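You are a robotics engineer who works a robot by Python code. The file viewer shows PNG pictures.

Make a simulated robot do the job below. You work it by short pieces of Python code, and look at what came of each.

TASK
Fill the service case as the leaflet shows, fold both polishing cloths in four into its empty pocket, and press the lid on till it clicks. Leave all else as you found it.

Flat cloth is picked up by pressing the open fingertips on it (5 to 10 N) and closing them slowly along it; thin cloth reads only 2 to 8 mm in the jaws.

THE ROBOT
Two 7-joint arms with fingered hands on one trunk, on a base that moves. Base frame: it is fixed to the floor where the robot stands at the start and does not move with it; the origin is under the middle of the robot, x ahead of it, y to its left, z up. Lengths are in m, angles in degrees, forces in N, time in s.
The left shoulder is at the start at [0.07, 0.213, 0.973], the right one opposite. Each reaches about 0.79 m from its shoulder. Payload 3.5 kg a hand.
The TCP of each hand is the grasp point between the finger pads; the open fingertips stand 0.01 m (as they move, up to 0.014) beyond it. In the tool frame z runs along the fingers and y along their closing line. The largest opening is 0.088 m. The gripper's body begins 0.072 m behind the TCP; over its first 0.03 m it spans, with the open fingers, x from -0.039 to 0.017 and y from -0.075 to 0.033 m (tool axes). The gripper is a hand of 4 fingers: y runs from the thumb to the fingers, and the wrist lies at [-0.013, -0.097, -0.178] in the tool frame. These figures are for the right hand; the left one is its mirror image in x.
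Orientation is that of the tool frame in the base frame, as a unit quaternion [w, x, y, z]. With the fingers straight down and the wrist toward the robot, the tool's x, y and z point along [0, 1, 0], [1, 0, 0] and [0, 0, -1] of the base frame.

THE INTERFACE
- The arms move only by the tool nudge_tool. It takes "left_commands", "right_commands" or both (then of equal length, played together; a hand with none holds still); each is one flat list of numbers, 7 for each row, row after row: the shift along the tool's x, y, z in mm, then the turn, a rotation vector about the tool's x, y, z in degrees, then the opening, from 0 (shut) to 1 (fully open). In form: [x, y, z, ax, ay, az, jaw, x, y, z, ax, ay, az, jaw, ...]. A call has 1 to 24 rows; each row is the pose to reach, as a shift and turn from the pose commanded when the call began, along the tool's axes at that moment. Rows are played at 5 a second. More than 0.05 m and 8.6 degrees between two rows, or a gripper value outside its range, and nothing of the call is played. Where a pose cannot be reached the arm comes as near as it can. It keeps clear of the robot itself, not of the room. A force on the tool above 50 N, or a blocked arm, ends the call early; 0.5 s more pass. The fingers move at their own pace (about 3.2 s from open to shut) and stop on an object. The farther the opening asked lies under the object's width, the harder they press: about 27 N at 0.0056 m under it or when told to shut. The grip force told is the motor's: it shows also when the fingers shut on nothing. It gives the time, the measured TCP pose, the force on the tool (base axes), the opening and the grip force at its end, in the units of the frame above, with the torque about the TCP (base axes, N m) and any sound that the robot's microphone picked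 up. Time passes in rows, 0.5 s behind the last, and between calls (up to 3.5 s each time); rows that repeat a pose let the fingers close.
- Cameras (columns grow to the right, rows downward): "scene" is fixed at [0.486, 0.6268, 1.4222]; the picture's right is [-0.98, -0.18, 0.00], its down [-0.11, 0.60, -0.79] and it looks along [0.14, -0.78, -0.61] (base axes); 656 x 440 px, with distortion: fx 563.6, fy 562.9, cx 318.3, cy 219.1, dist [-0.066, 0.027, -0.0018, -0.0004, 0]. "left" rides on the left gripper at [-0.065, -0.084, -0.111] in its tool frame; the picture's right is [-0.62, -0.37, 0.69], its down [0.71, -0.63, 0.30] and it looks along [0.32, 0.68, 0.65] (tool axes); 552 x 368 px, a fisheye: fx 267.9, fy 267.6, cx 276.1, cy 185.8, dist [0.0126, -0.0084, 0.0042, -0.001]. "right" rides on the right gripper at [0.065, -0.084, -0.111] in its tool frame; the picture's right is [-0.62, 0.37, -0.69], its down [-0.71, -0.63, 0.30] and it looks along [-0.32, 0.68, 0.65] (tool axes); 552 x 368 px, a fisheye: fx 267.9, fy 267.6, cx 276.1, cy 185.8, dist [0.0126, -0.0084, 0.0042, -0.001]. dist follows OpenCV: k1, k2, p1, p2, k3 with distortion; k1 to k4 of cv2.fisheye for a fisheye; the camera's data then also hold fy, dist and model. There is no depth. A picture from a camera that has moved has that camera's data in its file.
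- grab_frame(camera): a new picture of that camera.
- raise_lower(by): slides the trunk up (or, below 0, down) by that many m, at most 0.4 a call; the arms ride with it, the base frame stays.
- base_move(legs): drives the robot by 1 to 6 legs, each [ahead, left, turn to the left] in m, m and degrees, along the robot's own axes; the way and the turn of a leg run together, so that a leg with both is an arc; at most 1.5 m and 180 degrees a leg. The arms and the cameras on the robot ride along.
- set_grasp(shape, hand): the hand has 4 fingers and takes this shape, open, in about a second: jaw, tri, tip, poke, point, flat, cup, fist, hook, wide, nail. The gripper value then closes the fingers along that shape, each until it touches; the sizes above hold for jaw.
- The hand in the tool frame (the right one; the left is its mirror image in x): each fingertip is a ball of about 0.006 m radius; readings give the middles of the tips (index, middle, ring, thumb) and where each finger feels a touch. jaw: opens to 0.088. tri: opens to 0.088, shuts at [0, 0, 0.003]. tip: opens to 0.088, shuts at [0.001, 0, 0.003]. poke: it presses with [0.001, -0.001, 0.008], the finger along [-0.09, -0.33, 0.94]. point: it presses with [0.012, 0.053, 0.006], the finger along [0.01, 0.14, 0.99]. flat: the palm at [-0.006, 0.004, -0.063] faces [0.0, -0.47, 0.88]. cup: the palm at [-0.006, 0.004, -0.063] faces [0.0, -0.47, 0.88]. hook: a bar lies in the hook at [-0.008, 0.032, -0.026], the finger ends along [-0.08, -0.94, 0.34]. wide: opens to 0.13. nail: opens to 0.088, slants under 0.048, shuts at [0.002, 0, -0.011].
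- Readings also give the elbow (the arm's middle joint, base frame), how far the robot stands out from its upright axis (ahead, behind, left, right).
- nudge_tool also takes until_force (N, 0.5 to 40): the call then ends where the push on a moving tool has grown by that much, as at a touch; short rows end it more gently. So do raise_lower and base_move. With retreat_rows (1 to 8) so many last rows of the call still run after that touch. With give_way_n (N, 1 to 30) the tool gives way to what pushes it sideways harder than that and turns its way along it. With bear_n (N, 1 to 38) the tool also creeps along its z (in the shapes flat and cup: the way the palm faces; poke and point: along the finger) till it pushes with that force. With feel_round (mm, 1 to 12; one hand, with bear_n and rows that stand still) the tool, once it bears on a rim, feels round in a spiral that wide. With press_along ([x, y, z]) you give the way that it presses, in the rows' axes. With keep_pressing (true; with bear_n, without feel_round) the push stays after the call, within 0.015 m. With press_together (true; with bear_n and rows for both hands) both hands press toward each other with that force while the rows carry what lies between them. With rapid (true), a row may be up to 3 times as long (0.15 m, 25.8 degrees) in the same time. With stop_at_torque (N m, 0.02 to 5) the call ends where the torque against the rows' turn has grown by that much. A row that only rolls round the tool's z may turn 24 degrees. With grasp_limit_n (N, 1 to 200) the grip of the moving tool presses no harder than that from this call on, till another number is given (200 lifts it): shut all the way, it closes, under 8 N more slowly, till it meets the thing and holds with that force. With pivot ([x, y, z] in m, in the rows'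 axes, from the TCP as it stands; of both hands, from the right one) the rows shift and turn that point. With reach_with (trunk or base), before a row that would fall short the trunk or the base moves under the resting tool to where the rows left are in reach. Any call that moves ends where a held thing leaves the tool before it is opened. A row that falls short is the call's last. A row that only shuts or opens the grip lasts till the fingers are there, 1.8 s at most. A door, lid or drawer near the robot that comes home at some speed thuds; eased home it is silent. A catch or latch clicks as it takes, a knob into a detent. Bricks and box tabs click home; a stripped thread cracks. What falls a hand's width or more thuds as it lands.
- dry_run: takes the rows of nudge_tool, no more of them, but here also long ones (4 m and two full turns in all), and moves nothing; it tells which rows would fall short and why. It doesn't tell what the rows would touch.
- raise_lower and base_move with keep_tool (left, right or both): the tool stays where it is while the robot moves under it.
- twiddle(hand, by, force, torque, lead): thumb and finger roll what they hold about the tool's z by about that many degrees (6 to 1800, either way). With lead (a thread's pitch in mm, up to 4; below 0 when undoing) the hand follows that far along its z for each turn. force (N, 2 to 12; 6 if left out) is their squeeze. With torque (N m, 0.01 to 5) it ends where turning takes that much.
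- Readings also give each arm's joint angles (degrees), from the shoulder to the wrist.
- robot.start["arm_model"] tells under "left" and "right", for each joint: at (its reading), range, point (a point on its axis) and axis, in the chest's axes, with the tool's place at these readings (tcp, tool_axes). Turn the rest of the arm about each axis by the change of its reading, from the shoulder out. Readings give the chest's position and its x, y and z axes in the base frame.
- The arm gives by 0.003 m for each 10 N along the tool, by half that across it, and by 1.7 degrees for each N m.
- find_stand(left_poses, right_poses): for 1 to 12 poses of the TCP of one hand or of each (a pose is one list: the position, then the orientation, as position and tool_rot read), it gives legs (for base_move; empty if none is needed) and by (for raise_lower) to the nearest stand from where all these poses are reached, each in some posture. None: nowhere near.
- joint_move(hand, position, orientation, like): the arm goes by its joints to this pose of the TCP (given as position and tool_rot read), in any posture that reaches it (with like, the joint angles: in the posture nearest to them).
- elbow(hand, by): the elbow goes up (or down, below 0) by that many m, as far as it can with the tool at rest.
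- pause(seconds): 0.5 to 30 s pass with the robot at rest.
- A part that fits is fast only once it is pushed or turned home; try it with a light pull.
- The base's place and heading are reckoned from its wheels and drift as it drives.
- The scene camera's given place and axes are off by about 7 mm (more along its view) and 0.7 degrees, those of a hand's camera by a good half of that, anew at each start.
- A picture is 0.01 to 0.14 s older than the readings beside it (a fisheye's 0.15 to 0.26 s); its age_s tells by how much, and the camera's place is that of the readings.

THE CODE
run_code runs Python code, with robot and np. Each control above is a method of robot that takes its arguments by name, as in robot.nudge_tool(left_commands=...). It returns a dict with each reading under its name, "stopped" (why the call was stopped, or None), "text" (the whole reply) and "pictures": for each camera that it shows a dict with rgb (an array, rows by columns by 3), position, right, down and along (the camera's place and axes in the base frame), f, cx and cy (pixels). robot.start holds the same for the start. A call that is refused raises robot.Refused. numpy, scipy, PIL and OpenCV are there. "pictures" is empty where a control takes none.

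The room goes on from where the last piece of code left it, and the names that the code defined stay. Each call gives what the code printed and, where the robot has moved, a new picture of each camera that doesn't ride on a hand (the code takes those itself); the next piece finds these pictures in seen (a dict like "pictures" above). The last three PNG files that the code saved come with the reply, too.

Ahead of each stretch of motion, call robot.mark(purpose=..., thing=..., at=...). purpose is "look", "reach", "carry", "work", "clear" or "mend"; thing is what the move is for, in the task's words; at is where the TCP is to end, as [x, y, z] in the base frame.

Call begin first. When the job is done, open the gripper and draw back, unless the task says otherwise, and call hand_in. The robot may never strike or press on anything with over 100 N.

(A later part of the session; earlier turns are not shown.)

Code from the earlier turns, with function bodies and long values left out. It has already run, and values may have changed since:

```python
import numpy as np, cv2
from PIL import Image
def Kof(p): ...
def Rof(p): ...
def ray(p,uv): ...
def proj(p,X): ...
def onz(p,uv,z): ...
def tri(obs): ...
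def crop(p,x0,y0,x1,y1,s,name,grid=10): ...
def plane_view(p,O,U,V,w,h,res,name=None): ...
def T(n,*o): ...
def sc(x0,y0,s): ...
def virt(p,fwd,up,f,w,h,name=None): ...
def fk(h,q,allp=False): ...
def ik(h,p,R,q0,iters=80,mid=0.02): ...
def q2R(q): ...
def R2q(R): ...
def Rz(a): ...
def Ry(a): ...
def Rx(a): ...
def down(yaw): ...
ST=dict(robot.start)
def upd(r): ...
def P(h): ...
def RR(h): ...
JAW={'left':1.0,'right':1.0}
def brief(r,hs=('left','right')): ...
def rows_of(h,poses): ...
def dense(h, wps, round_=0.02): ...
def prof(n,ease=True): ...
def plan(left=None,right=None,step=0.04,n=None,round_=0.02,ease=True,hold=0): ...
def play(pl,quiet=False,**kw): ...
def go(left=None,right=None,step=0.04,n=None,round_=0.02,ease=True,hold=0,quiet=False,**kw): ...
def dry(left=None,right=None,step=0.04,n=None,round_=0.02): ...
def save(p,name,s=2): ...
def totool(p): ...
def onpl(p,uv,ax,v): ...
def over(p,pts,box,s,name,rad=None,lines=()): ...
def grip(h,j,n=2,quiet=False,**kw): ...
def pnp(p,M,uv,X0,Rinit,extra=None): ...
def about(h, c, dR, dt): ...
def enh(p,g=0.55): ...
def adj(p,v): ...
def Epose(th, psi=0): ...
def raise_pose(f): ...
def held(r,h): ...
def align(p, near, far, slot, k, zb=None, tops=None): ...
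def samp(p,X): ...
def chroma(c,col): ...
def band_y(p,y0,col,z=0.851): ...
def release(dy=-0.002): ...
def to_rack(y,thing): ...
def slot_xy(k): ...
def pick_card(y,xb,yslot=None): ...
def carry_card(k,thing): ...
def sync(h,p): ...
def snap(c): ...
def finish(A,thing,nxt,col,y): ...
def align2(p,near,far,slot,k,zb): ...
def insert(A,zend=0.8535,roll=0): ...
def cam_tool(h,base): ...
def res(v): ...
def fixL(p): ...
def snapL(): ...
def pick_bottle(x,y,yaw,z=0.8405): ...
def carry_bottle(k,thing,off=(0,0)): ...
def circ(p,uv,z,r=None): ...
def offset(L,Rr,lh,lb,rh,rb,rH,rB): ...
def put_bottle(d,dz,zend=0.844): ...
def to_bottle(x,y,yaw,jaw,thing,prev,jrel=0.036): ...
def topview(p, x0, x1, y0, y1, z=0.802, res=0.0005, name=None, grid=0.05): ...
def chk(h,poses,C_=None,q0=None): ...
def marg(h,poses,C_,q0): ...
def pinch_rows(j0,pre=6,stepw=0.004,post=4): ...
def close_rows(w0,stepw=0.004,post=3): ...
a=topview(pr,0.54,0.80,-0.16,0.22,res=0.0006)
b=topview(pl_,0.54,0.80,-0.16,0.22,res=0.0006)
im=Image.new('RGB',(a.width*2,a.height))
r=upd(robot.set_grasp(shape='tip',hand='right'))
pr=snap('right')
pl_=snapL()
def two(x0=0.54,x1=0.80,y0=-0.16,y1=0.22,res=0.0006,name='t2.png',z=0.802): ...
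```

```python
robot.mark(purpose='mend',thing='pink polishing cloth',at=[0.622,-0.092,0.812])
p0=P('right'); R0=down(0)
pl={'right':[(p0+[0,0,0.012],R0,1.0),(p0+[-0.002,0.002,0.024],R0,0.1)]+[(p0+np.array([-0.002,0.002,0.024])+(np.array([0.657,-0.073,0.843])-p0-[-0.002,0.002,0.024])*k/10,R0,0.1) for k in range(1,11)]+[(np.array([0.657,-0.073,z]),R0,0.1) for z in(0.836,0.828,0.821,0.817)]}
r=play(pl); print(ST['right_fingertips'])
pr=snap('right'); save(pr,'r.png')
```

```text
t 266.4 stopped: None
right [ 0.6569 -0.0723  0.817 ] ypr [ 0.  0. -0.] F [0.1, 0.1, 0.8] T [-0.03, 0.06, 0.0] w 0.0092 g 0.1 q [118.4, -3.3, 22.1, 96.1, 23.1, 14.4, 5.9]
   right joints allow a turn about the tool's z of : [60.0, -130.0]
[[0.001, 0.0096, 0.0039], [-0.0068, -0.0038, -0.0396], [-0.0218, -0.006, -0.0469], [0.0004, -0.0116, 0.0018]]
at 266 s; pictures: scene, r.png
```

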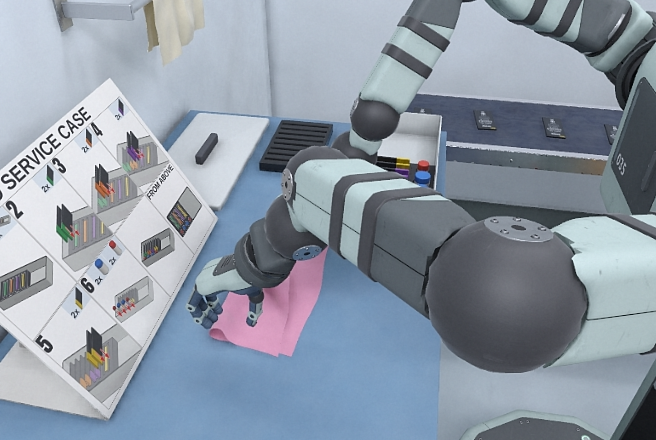

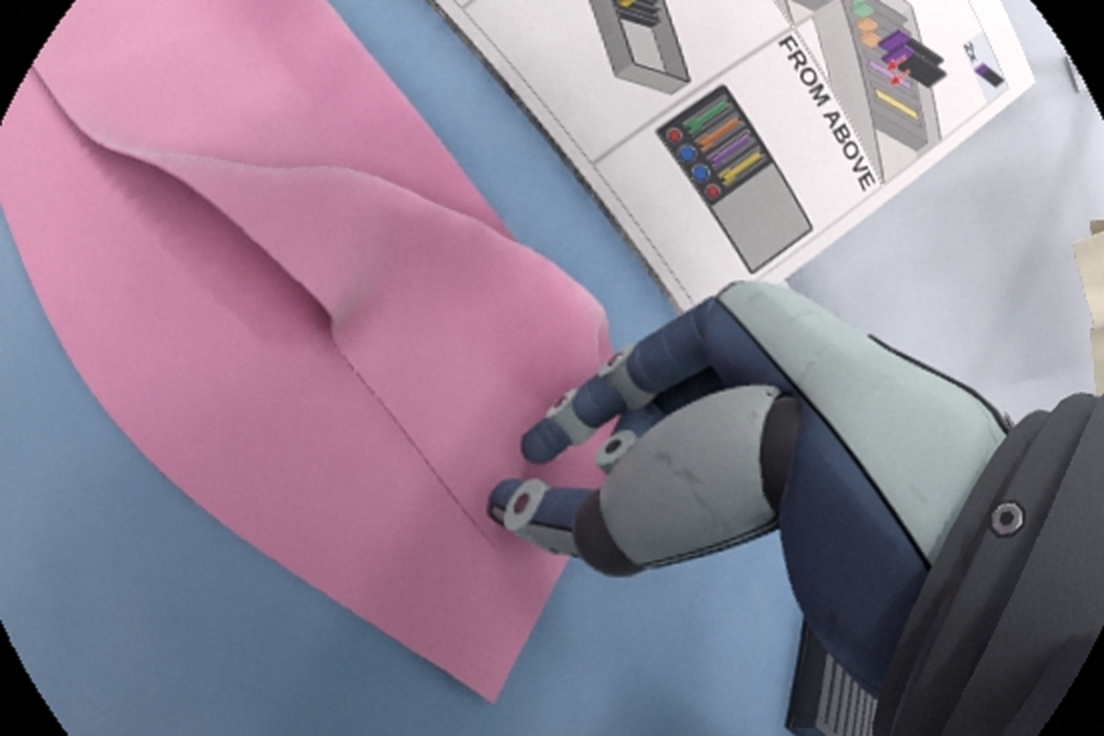

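```python
j=JAW['right']
rows=[0,0,0,0,0,0,j]*5
for k in range(1,6): rows+=[-9*k/5,-18*k/5,0,0,0,0,j]
r=upd(robot.nudge_tool(right_commands=rows,bear_n=2.5)); brief(r,('right',)); print(ST['right_fingertips'])
pr=snap('right'); pl_=snapL(); save(pr,'r.png'); two()
```

```text
t 268.7 stopped: None
right [ 0.6393 -0.0817  0.8127] ypr [ 0.  0. -0.] F [0.2, 0.2, 0.7] T [-0.03, 0.06, -0.02] w 0.0092 g 0.1 q [119.3, -2.3, 21.6, 101.0, 22.9, 18.1, 6.7]
   right joints allow a turn about the tool's z of : [70.0, -140.0]
[[0.001, 0.0096, 0.0039], [-0.0068, -0.0038, -0.0396], [-0.0218, -0.006, -0.0469], [0.0004, -0.0116, 0.0018]]
at 269 s; pictures: scene, r.png, t2.png
```

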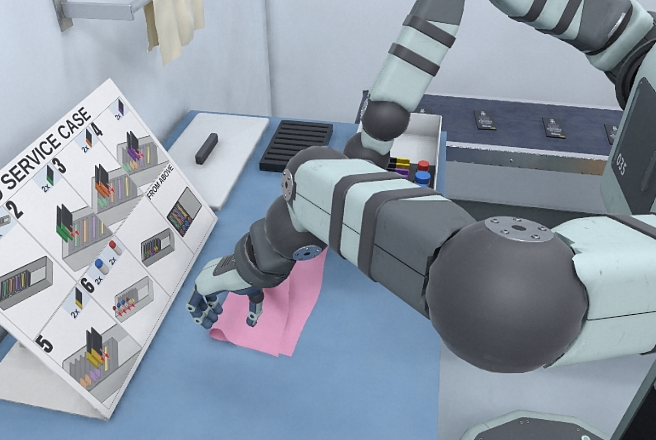

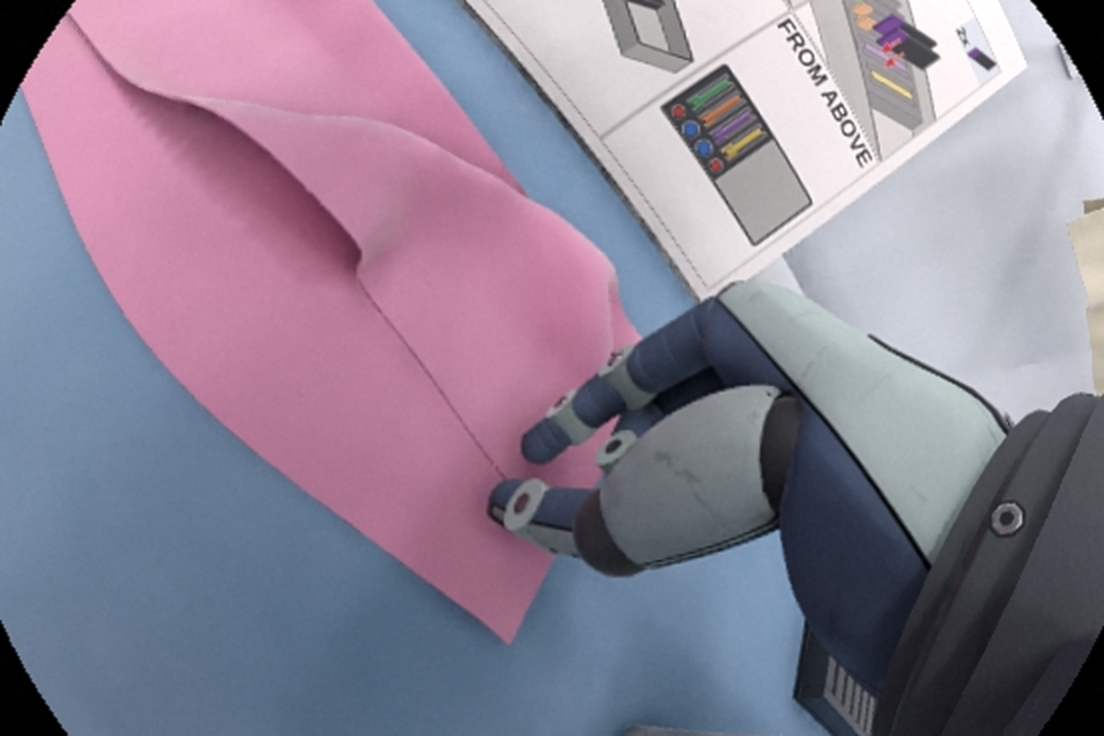

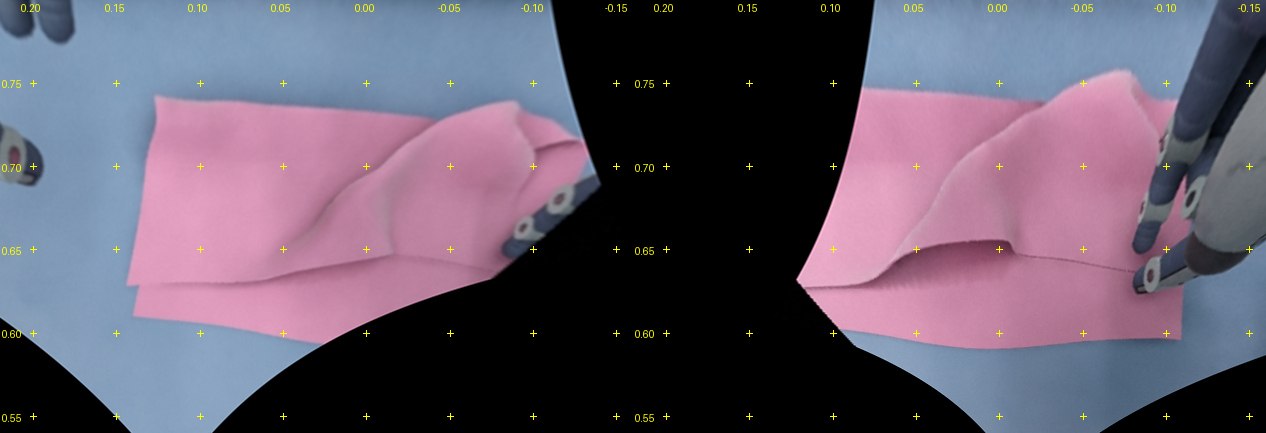

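```python
r=go(right=[([0.642,-0.075,0.8125],None,None),([0.642,-0.075,0.8095],None,None)],n=3,round_=0.001)
rows=[0,0,0,0,0,0,j]*3
for k in range(1,6): rows+=[-9*k/5,-18*k/5,0,0,0,0,j]
r=upd(robot.nudge_tool(right_commands=rows,bear_n=2.5)); brief(r,('right',)); print(ST['right_fingertips'])
pr=snap('right'); pl_=snapL(); save(pr,'r.png'); two()
```

```text
t 270.3 stopped: None
right [ 0.6427 -0.074   0.8103] ypr [-0.  -0.1 -0.1] F [0.4, -0.7, 3.8] T [-0.01, 0.02, -0.01] w 0.01 g 0.1 q [118.3, -3.4, 22.1, 99.2, 23.5, 17.6, 7.3]
   right joints allow a turn about the tool's z of : [70.0, -140.0]
t 272.4 stopped: None
right [ 0.6246 -0.0825  0.8108] ypr [-0.  -0.1 -0.1] F [1.0, 0.4, 3.2] T [0.0, 0.02, 0.01] w 0.0063 g 0.0 q [119.9, -2.3, 21.8, 104.5, 23.5, 20.7, 8.1]
   right joints allow a turn about the tool's z of : [70.0, -180.0]
[[0.0003, 0.0107, 0.004], [-0.0068, -0.0038, -0.0396], [-0.0215, -0.0052, -0.0463], [-0.0004, -0.0111, 0.0027]]
at 272 s; pictures: scene, r.png, t2.png
```

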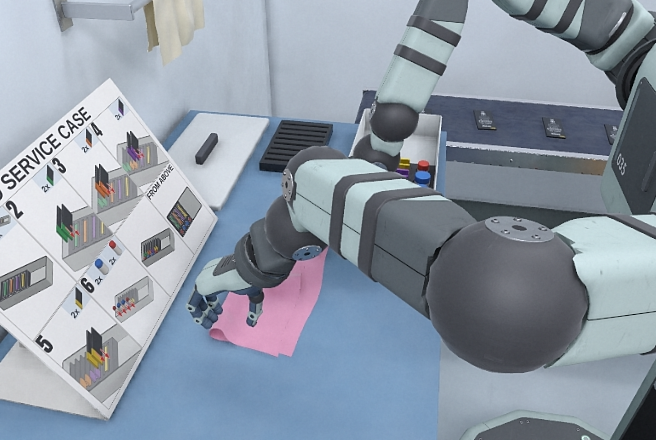

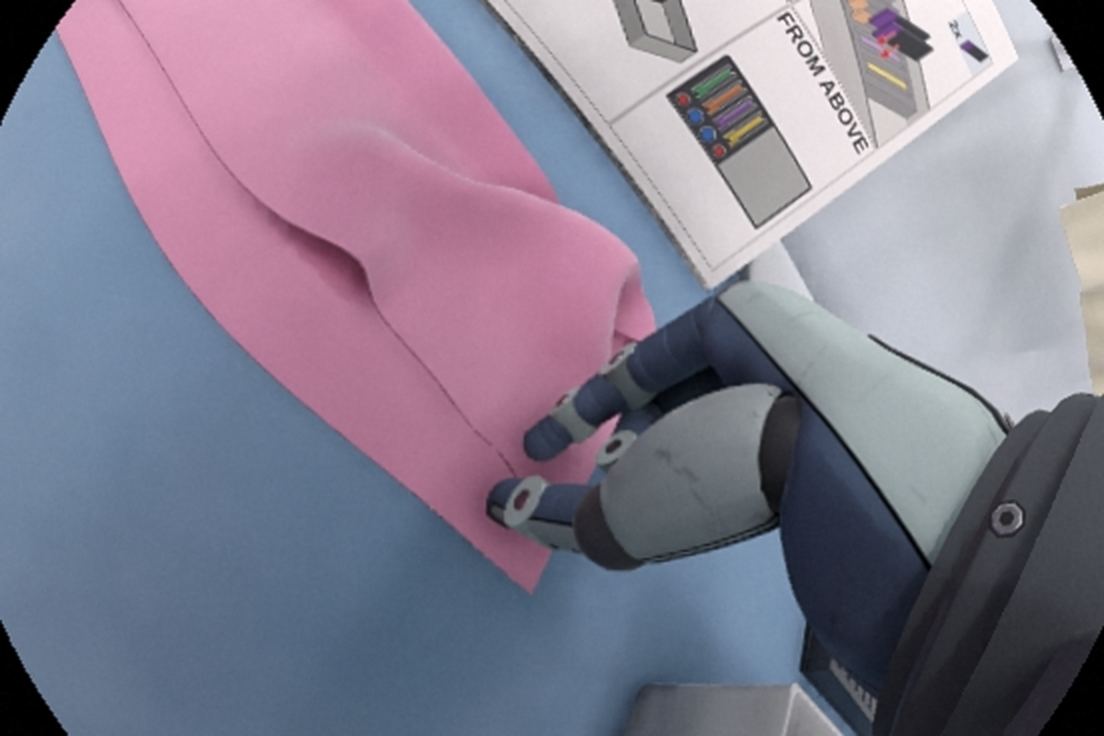

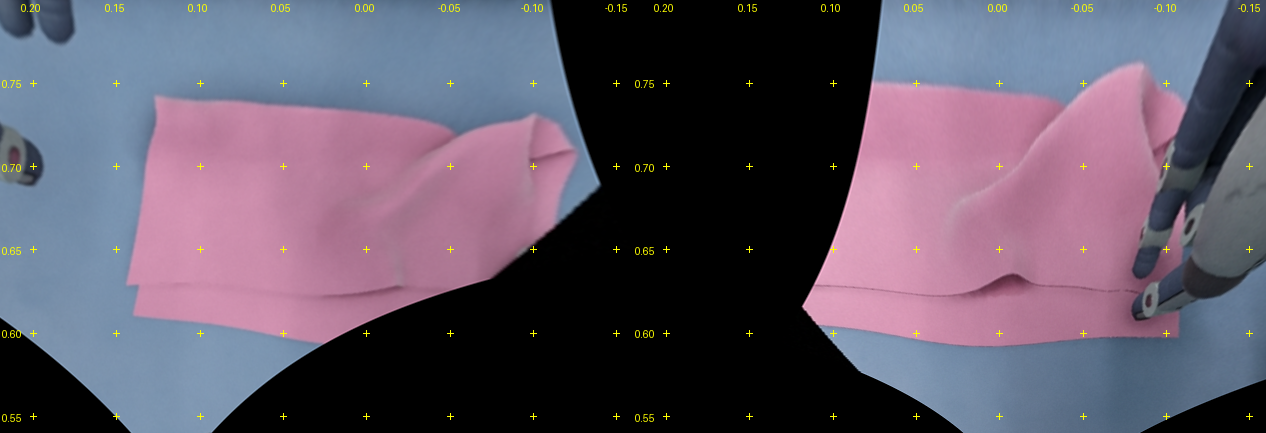

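```python
rows=[]
for k in range(1,8): rows+=[-16*k/7,-24*k/7,0,0,0,0,j]
r=upd(robot.nudge_tool(right_commands=rows,bear_n=2.5)); brief(r,('right',)); print(ST['right_fingertips'])
pr=snap('right'); pl_=snapL(); save(pr,'r.png'); two()
```

```text
t 274.2 stopped: None
right [ 0.6002 -0.0984  0.8105] ypr [-0.  -0.1 -0.1] F [1.1, 0.6, 3.2] T [0.0, 0.05, 0.01] w 0.0081 g 0.0 q [121.7, -0.4, 20.7, 111.2, 23.0, 25.3, 8.7]
   right joints allow a turn about the tool's z of : [100.0, -240.0]
[[-0.0001, 0.0108, 0.0031], [-0.0068, -0.0038, -0.0396], [-0.0215, -0.0052, -0.0463], [-0.0004, -0.0111, 0.0027]]
at 274 s; pictures: scene, r.png, t2.png
```

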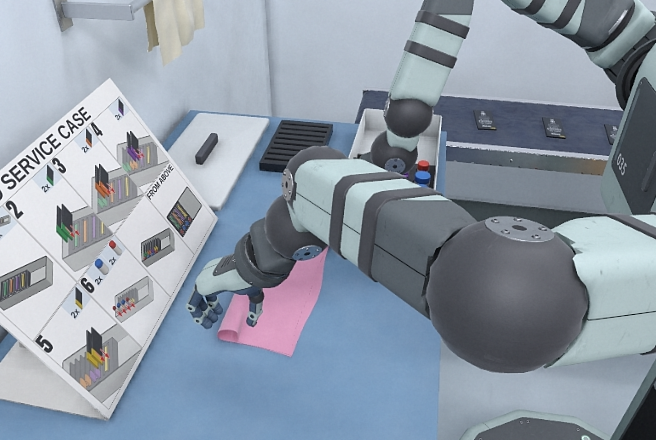

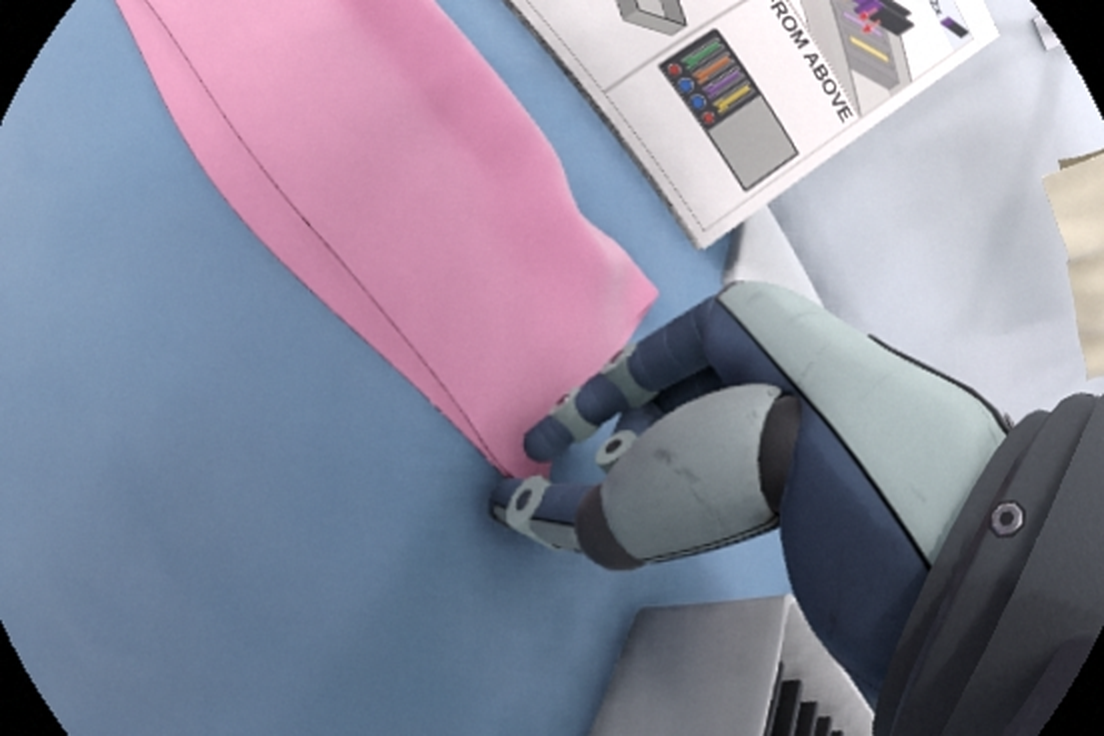

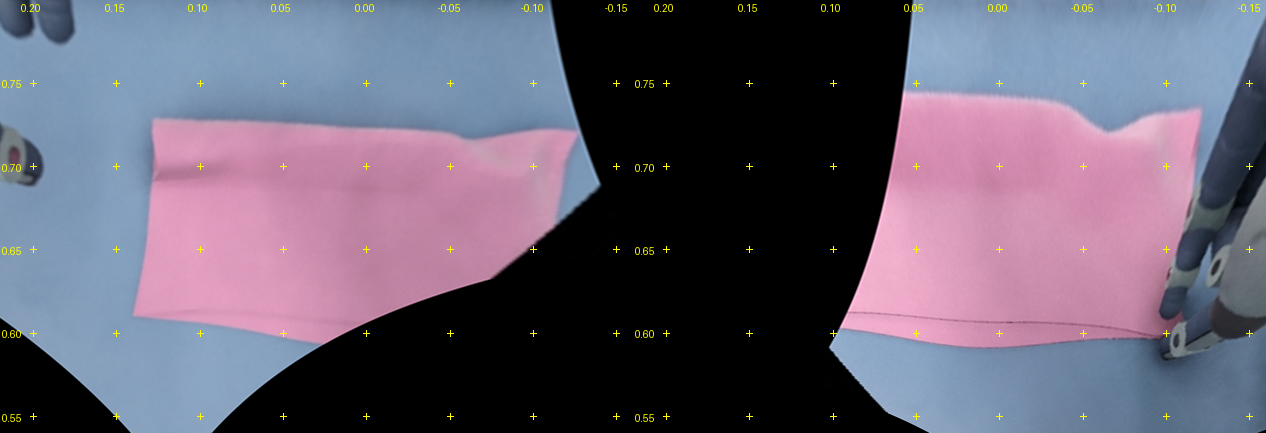

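```python
C=np.array(ST['chest position'])
RN=Rz(-4)@Ry(-10)@down(90); RF=Rz(-4)@Ry(-15)@down(-90)
chk('right',[((0.60,-0.05,0.87),down(40)),((0.601,0.017,0.85),RN),((0.601,0.017,0.81),RN),((0.601,0.017,0.99),RN)])
chk('left',[((0.69,0.08,0.88),down(-50)),((0.70,0.006,0.85),RF),((0.70,0.006,0.81),RF),((0.70,0.006,0.99),RF)])
for C2 in ([0.14,-0.26,1.13],[0.10,-0.26,1.13],[0.12,-0.22,1.13],[0.15,-0.26,1.2]):
    print(C2)
    chk('right',[((0.55,-0.3,0.99),RN),((0.455,-0.47,0.99),RN),((0.455,-0.47,0.92),RN),((0.455,-0.38,0.84),RN)],C_=C2,q0=[110,10,60,90,30,-20,-80])
    chk('left',[((0.65,-0.3,0.99),RF),((0.555,-0.47,0.99),RF),((0.555,-0.47,0.92),RF),((0.555,-0.38,0.84),RF)],C_=C2,q0=[100,20,60,80,30,-20,-80])
dry(right=[((0.60,-0.098,0.83),None,0.3),((0.601,0.017,0.85),RN,0.57),((0.601,0.017,0.81),None,None),((0.601,0.017,0.99),None,0)],left=[((0.68,0.15,0.89),None,0.5),((0.70,0.006,0.85),RF,0.57),((0.70,0.006,0.81),None,None),((0.70,0.006,0.99),None,0)])
```

```text
right [ 0.6  -0.05  0.87] err 0.0000 0.0 [122.  21.  35. 108.  14.   8. -48.] margin 36.0
right [0.601 0.017 0.85 ] err 0.0000 0.0 [112.  15.  39.  94.   5. -12. -91.] margin 38.0
right [0.601 0.017 0.81 ] err 0.0000 0.0 [106.  14.  39.  91.   4. -10. -95.] margin 37.0
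right [0.601 0.017 0.99 ] err 0.0000 0.0 [124.  22.  56.  96.  24. -24. -89.] margin 45.0
left [0.69 0.08 0.88] err 0.0000 0.0 [104.  23.  59.  78.  30. -11. -76.] margin 46.0
left [0.7   0.006 0.85 ] err 0.0000 0.0 [ 102.    5.   40.   60.    3.  -33. -101.] margin 28.0
left [0.7   0.006 0.81 ] err 0.0000 0.0 [ 97.   3.  35.  55.  -4. -32. -98.] margin 26.0
left [0.7   0.006 0.99 ] err 0.0000 0.0 [119.   6.  40.  64.   3. -43. -91.] margin 29.0
[0.14, -0.26, 1.13]
right [ 0.55 -0.3   0.99] err 0.0000 0.0 [122.  41.  70. 123.  40. -12. -88.] margin 21.0
right [ 0.455 -0.47   0.99 ] err 0.0000 0.0 [ 124.   85.   81.  142.   62.  -28. -107.] margin 2.0
right [ 0.455 -0.47   0.92 ] err 0.0000 0.0 [ 114.   87.   72.  142.   55.  -15. -117.] margin 2.0
right [ 0.455 -0.38   0.84 ] err 0.0000 0.0 [ 100.   63.   59.  141.   33.   12. -114.] margin 3.0
left [ 0.65 -0.3   0.99] err 0.0000 0.0 [120.  18.  62.  93.  27. -23. -97.] margin 41.0
left [ 0.555 -0.47   0.99 ] err 0.0000 0.0 [116.  -7.  77.  87.  38.  -9. -83.] margin 16.0
left [ 0.555 -0.47   0.92 ] err 0.0000 0.0 [106.  -7.  75.  87.  37.  -1. -89.] margin 16.0
left [ 0.555 -0.38   0.84 ] err 0.0000 0.0 [ 99.   7.  64. 102.  27.   8. -97.] margin 30.0
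[0.1, -0.26, 1.13]
right [ 0.55 -0.3   0.99] err 0.0000 0.0 [122.  37.  66. 113.  37. -17. -92.] margin 31.0
right [ 0.455 -0.47   0.99 ] err 0.0000 0.0 [ 125.   79.   75.  133.   59.  -27. -111.] margin 11.0
right [ 0.455 -0.47   0.92 ] err 0.0000 0.0 [ 116.   80.   68.  134.   52.  -16. -119.] margin 10.0
right [ 0.455 -0.38   0.84 ] err 0.0000 0.0 [ 103.   59.   57.  133.   31.    6. -114.] margin 11.0
left [ 0.65 -0.3   0.99] err 0.0000 0.0 [119.  13.  57.  81.  22. -30. -99.] margin 36.0
left [ 0.555 -0.47   0.99 ] err 0.0000 0.0 [115.  -8.  74.  78.  36. -16. -87.] margin 15.0
left [ 0.555 -0.47   0.92 ] err 0.0000 0.0 [105.  -9.  72.  78.  35.  -7. -93.] margin 14.0
left [ 0.555 -0.38   0.84 ] err 0.0000 0.0 [100.   5.  62.  93.  24.   1. -99.] margin 28.0
[0.12, -0.22, 1.13]
right [ 0.55 -0.3   0.99] err 0.0000 0.0 [123.  46.  67. 120.  40. -17. -95.] margin 24.0
right [ 0.455 -0.47   0.99 ] err 0.0000 0.0 [ 123.   87.   81.  134.   68.  -32. -119.] margin 10.0
right [ 0.455 -0.47   0.92 ] err 0.0000 0.0 [ 113.   89.   74.  134.   59.  -21. -127.] margin 10.0
right [ 0.455 -0.38   0.84 ] err 0.0000 0.0 [ 102.   70.   58.  136.   35.    3. -121.] margin 8.0
left [ 0.65 -0.3   0.99] err 0.0000 0.0 [118.   9.  61.  82.  26. -26. -96.] margin 32.0
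left [ 0.555 -0.47   0.99 ] err 0.0000 0.0 [115. -15.  76.  72.  38. -15. -86.] margin 8.0
left [ 0.555 -0.47   0.92 ] err 0.0000 0.0 [103. -16.  75.  72.  38.  -6. -93.] margin 7.0
left [ 0.555 -0.38   0.84 ] err 0.0000 0.0 [ 97.   0.  67.  90.  29.   4. -98.] margin 23.0
[0.15, -0.26, 1.2]
right [ 0.55 -0.3   0.99] err 0.0000 0.0 [116.  39.  62. 126.  32.  -2. -92.] margin 18.0
right [ 0.455 -0.47   0.99 ] err 0.0096 1.6 [ 116.   89.   71.  143.   56.  -15. -116.] margin 1.0
right [ 0.455 -0.47   0.92 ] err 0.0000 0.0 [ 104.   87.   61.  140.   45.   -4. -129.] margin 4.0
right [ 0.455 -0.38   0.84 ] err 0.0000 0.0 [  93.   58.   45.  135.   16.   18. -127.] margin 9.0
left [ 0.65 -0.3   0.99] err 0.0000 0.0 [114.  17.  56.  96.  21. -14. -99.] margin 40.0
left [ 0.555 -0.47   0.99 ] err 0.0000 0.0 [106.  -7.  75.  89.  37.   1. -87.] margin 16.0
left [ 0.555 -0.47   0.92 ] err 0.0000 0.0 [ 94.  -8.  73.  86.  36.   8. -96.] margin 15.0
left [ 0.555 -0.38   0.84 ] err 0.0000 0.0 [  90.    5.   59.   97.   21.   13. -104.] margin 28.0
every row is in reach
left fingertips at the last pose, as now bent (base frame): [[0.694, -0.017, 0.985], [0.708, -0.018, 0.989], [0.722, -0.02, 0.996], [0.703, 0.031, 0.987]]
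right fingertips at the last pose, as now bent (base frame): [[0.603, 0.028, 0.987], [0.602, 0.014, 1.03], [0.614, 0.011, 1.039], [0.602, 0.006, 0.987]]
at 274 s; pictures: scene
```

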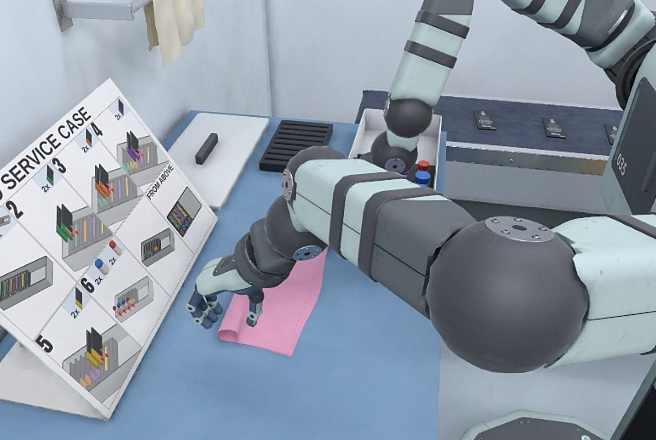

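```python
robot.mark(purpose='reach',thing='pink polishing cloth',at=[0.601,0.017,0.81])
r=upd(robot.set_grasp(shape='tip',hand='left')); JAW['left']=1.0
p0=P('right')
r=go(right=[(p0+[0,0.002,0.025],None,0.2),((0.598,-0.05,0.86),Rz(-2)@Ry(-5)@down(45),0.45),((0.600,0.017,0.84),RN,0.57)],left=[((0.69,0.08,0.885),Rz(-2)@Ry(-8)@down(-50),0.7),((0.70,0.006,0.85),RF,0.57)],step=0.045)
pr=snap('right'); pl_=snapL(); save(pr,'r.png'); save(pl_,'l.png'); two(z=0.801)
print(ST['left_fingertips'],ST['right_fingertips'])
```

```text
t 279.1 stopped: None
left [0.7006 0.0065 0.8496] ypr [-94.2 -14.6  -1. ] F [0.4, 0.5, 0.1] T [-0.04, 0.05, -0.03] w 0.0511 g 0.0 q [98.2, 9.1, 54.3, 59.6, 19.4, -31.7, -114.0]
right [0.6006 0.0167 0.8408] ypr [86.  -9.6 -0.6] F [0.6, -0.1, 0.8] T [-0.04, 0.07, 0.03] w 0.0511 g 0.1 q [120.0, -2.1, 14.0, 93.1, -23.7, -9.7, -74.2]
   left joints allow a turn about the tool's z of : [30.0, -80.0]
   right joints allow a turn about the tool's z of : [120.0, -80.0]
[[0.0, 0.0307, 0.0036], [0.0069, -0.0033, -0.0394], [0.021, -0.0062, -0.0468], [-0.0001, -0.0313, 0.002]] [[-0.0003, 0.0299, 0.0032], [-0.0068, -0.0038, -0.0396], [-0.0215, -0.0052, -0.0463], [0.0001, -0.031, 0.0027]]
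at 279 s; pictures: scene, r.png, l.png, t2.png
```

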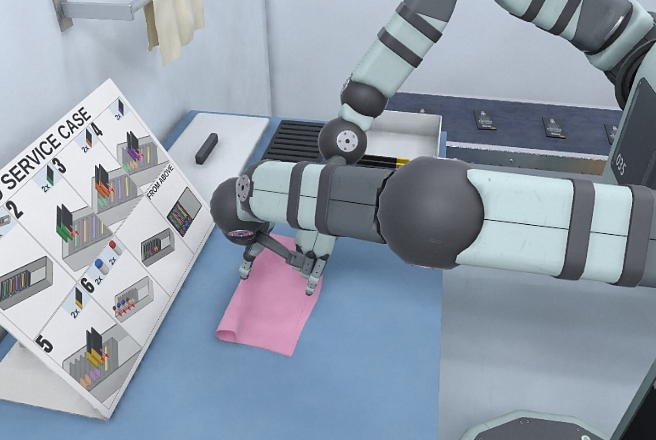

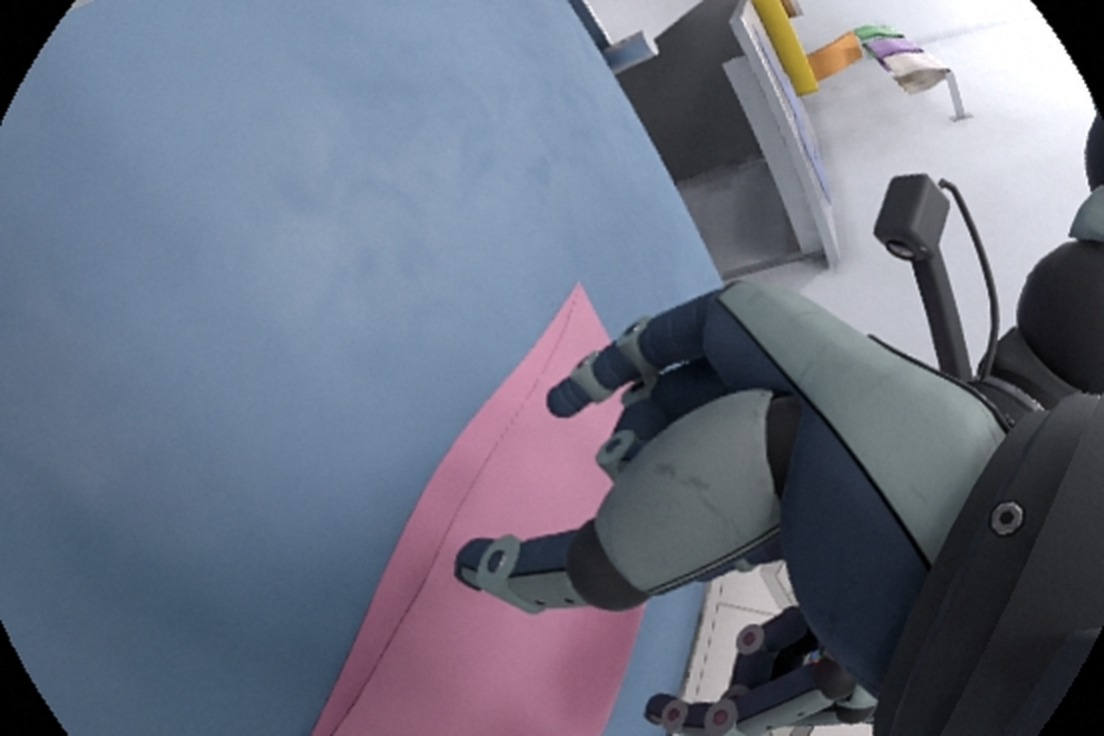

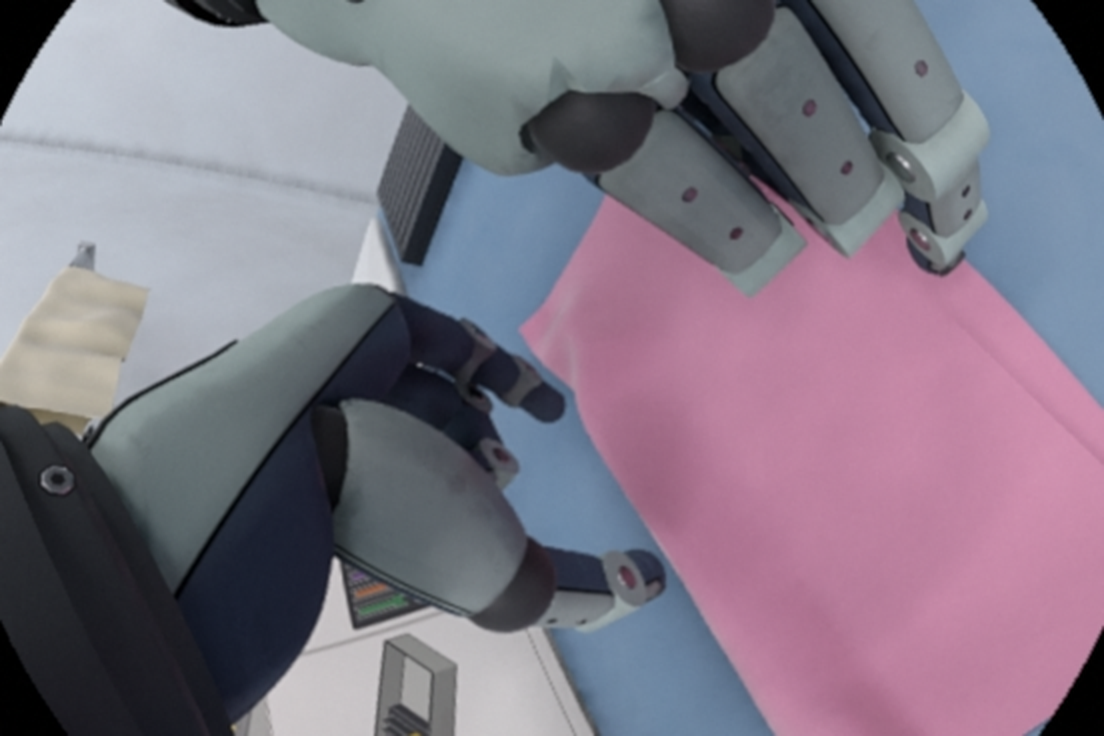

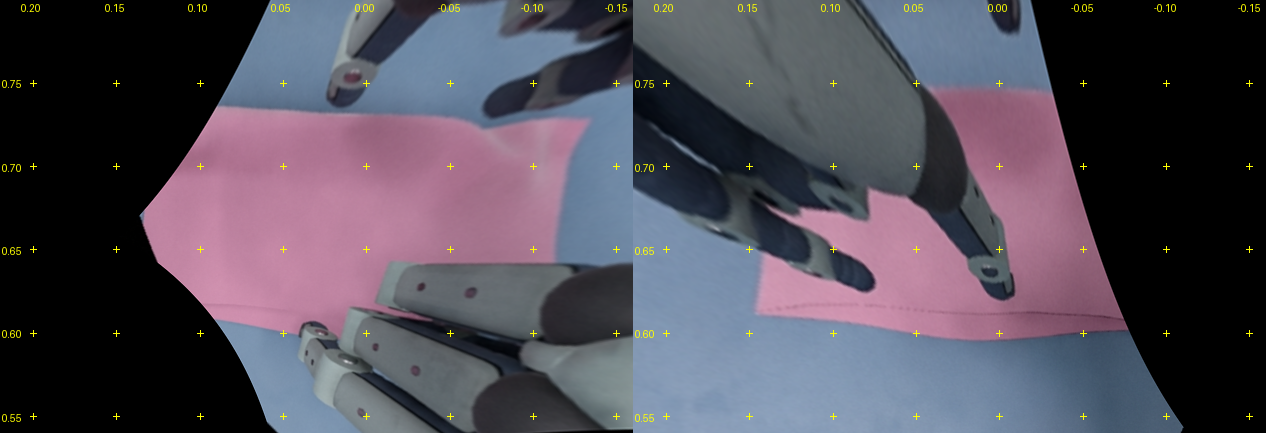

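```python
robot.mark(purpose='work',thing='pink polishing cloth',at=[0.606,0.019,0.81])
r=go(right=[((0.6055,0.019,0.825),RN,0.57),((0.6055,0.019,0.812),RN,0.57)],left=[((0.705,0.008,0.83),RF,0.57),((0.705,0.008,0.813),RF,0.57)],n=6,round_=0.003)
rows=[0,0,0,0,0,0,0.57]*6
r=upd(robot.nudge_tool(left_commands=rows,right_commands=rows,bear_n=7.5,grasp_limit_n=9)); brief(r); print(ST['left_fingertips'],ST['right_fingertips'])
if not r['stopped']:
    rows=close_rows(0.05)
    r=upd(robot.nudge_tool(left_commands=rows,right_commands=rows)); JAW['left']=JAW['right']=0.0
    brief(r); print(ST['left_fingertips'],ST['right_fingertips'])
pr=snap('right'); pl_=snapL(); save(pr,'r.png'); save(pl_,'l.png'); ps=snap('scene'); crop(ps,190,200,360,380,5,'s.png')
```

```text
t 280.7 stopped: None
left [0.7029 0.0072 0.8121] ypr [-94.2 -14.9  -0.9] F [0.0, 0.5, 0.5] T [-0.04, 0.05, -0.01] w 0.0507 g 0.1 q [93.4, 7.2, 52.4, 55.2, 16.3, -31.3, -115.3]
right [0.606  0.0202 0.8115] ypr [ 85.9 -10.1  -0.5] F [0.4, -0.1, 0.9] T [-0.04, 0.05, 0.02] w 0.0511 g 0.0 q [114.7, -3.0, 13.6, 89.2, -23.8, -8.1, -75.4]
   left joints allow a turn about the tool's z of : [30.0, -80.0]
   right joints allow a turn about the tool's z of : [130.0, -80.0]
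t 282.4 stopped: None
left [0.7043 0.0071 0.8099] ypr [-94.2 -15.3  -1. ] F [-1.0, 1.1, 6.1] T [-0.01, 0.04, -0.02] w 0.0503 g 0.1 q [92.6, 6.5, 52.1, 53.3, 15.7, -32.0, -115.5]
right [0.6061 0.0204 0.8103] ypr [ 85.9 -10.2  -0.2] F [-1.5, -1.0, 8.5] T [0.02, 0.07, 0.06] w 0.0488 g 0.1 q [114.0, -3.0, 13.5, 88.4, -24.1, -8.2, -75.5]
   left_mean force : [-1.3, 0.88, 5.44]
   right_mean force : [-0.38, -0.38, 5.78]
   right_touch : [[0.003, 0.033, 0.0098], None, None, None]
   left joints allow a turn about the tool's z of : [20.0, -80.0]
   right joints allow a turn about the tool's z of : [130.0, -80.0]
[[0.0, 0.0313, 0.0031], [0.0069, -0.0033, -0.0394], [0.021, -0.0062, -0.0468], [-0.0001, -0.0313, 0.002]] [[0.0003, 0.0297, 0.0024], [-0.0068, -0.0038, -0.0396], [-0.0215, -0.0052, -0.0463], [-0.0009, -0.0321, 0.0017]]
t 286.8 stopped: None
left [0.7054 0.0069 0.8089] ypr [-94.2 -15.3  -1. ] F [-0.3, 0.4, 5.2] T [-0.05, 0.04, -0.03] w 0.0115 g 8.8 q [92.5, 6.5, 52.1, 53.2, 15.7, -32.0, -115.5]
right [0.6071 0.0209 0.8105] ypr [ 86.1 -10.3  -0.4] F [0.6, 0.5, 7.1] T [-0.01, 0.06, 0.05] w 0.0092 g 8.7 q [114.1, -3.1, 13.5, 88.4, -24.0, -8.1, -75.5]
   left_mean force : [-0.22, 0.21, 5.2]
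   left_touch : [[-0.0043, 0.007, 0.0086], None, None, None]
   right_mean force : [-0.17, -1.75, 7.54]
   left joints allow a turn about the tool's z of : [20.0, -80.0]
   right joints allow a turn about the tool's z of : [130.0, -80.0]
[[-0.0013, 0.0064, 0.0018], [0.0066, -0.0017, -0.0493], [0.0211, -0.0037, -0.0548], [-0.0015, -0.0069, 0.0011]] [[0.0012, 0.0063, 0.0017], [-0.0061, -0.0021, -0.0498], [-0.0207, -0.0027, -0.0541], [-0.0015, -0.0067, 0.0015]]
at 287 s; pictures: scene, r.png, l.png, s.png
```

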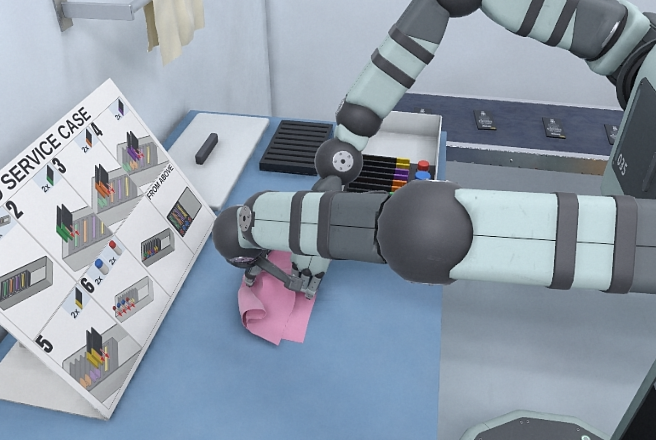

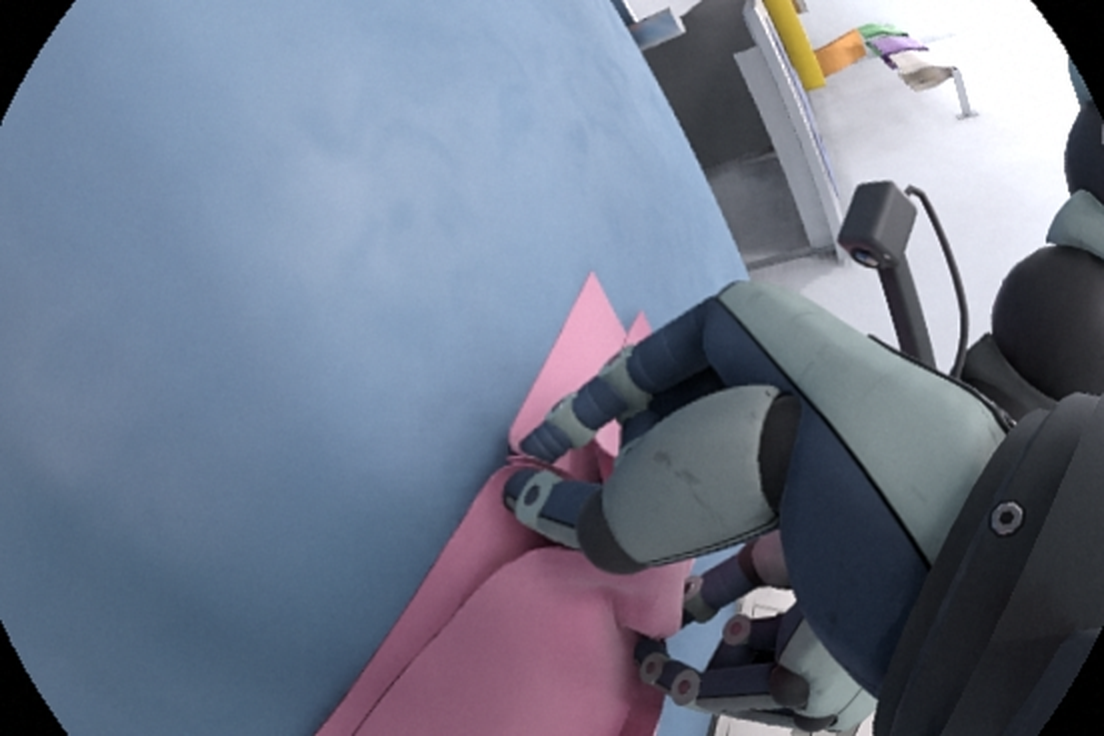

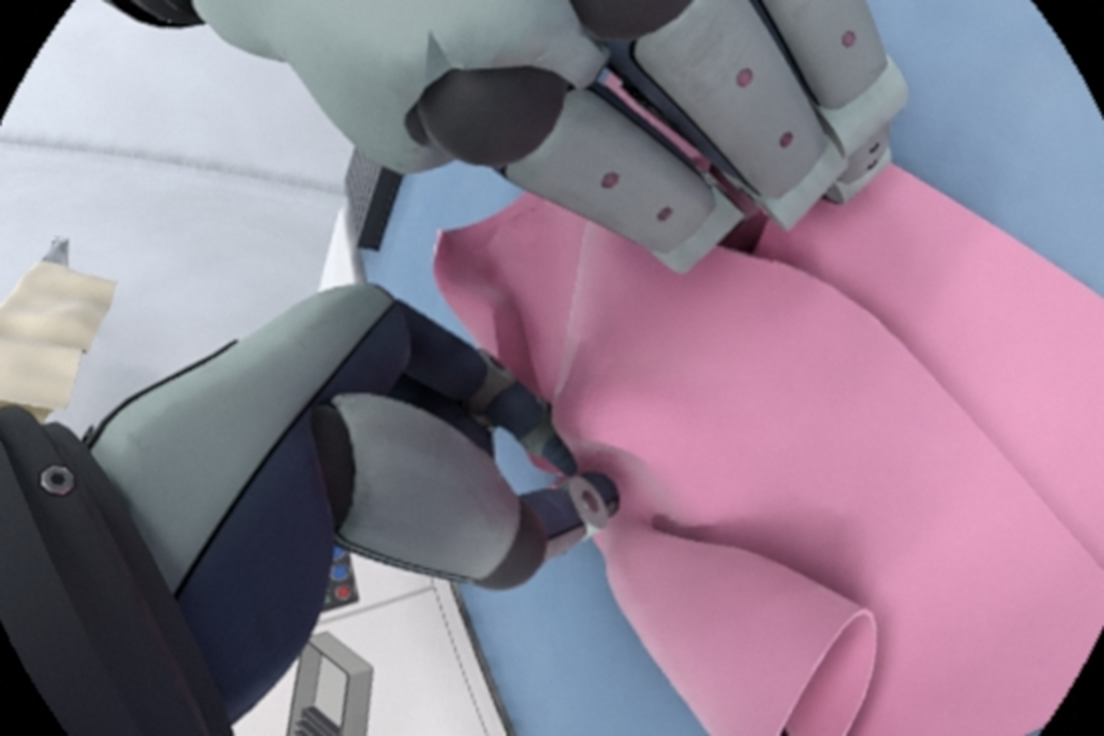

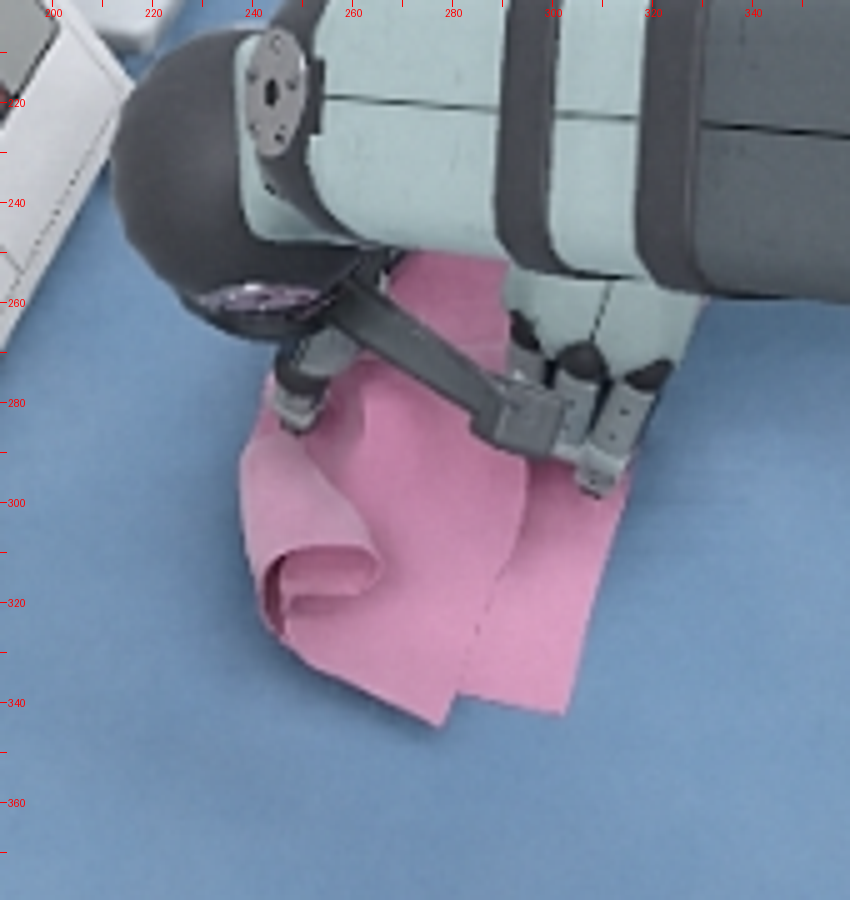

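```python
pL=P('left'); pR=P('right')
robot.mark(purpose='work',thing='pink polishing cloth',at=[0.606,0.019,0.97])
r=go(left=[(pL+[0.002,0,0.02],None,0),(pL+[0.004,0,0.075],None,0)],right=[(pR+[0,0,0.02],None,0),(pR+[-0.001,0,0.075],None,0)],n=8)
print(ST['left_fingertips'],ST['right_fingertips'])
pr=snap('right'); pl_=snapL(); save(pr,'r.png'); save(pl_,'l.png'); ps=snap('scene'); crop(ps,190,200,360,380,5,'s.png')
```

```text
t 288.8 stopped: None
left [0.7098 0.0074 0.8813] ypr [-94.  -14.9  -0.9] F [0.2, 0.5, 0.2] T [-0.03, 0.05, -0.04] w 0.0096 g 9.1 q [102.0, 8.2, 52.7, 58.4, 18.6, -35.1, -111.3]
right [0.6061 0.0196 0.8821] ypr [ 86.  -10.1  -0.5] F [0.7, 0.1, 0.5] T [-0.05, 0.06, 0.02] w 0.0052 g 4.3 q [125.9, -1.9, 14.8, 94.2, -23.8, -13.0, -71.4]
   left joints allow a turn about the tool's z of : [30.0, -80.0]
   right joints allow a turn about the tool's z of : [90.0, -80.0]
[[-0.0013, 0.0064, 0.0018], [0.0066, -0.0017, -0.0493], [0.0211, -0.0037, -0.0548], [-0.0015, -0.006, 0.0014]] [[0.0004, 0.0057, 0.0022], [-0.0073, -0.003, -0.0472], [-0.0207, -0.0047, -0.0523], [-0.0016, -0.0068, 0.0024]]
at 289 s; pictures: scene, r.png, l.png, s.png
```

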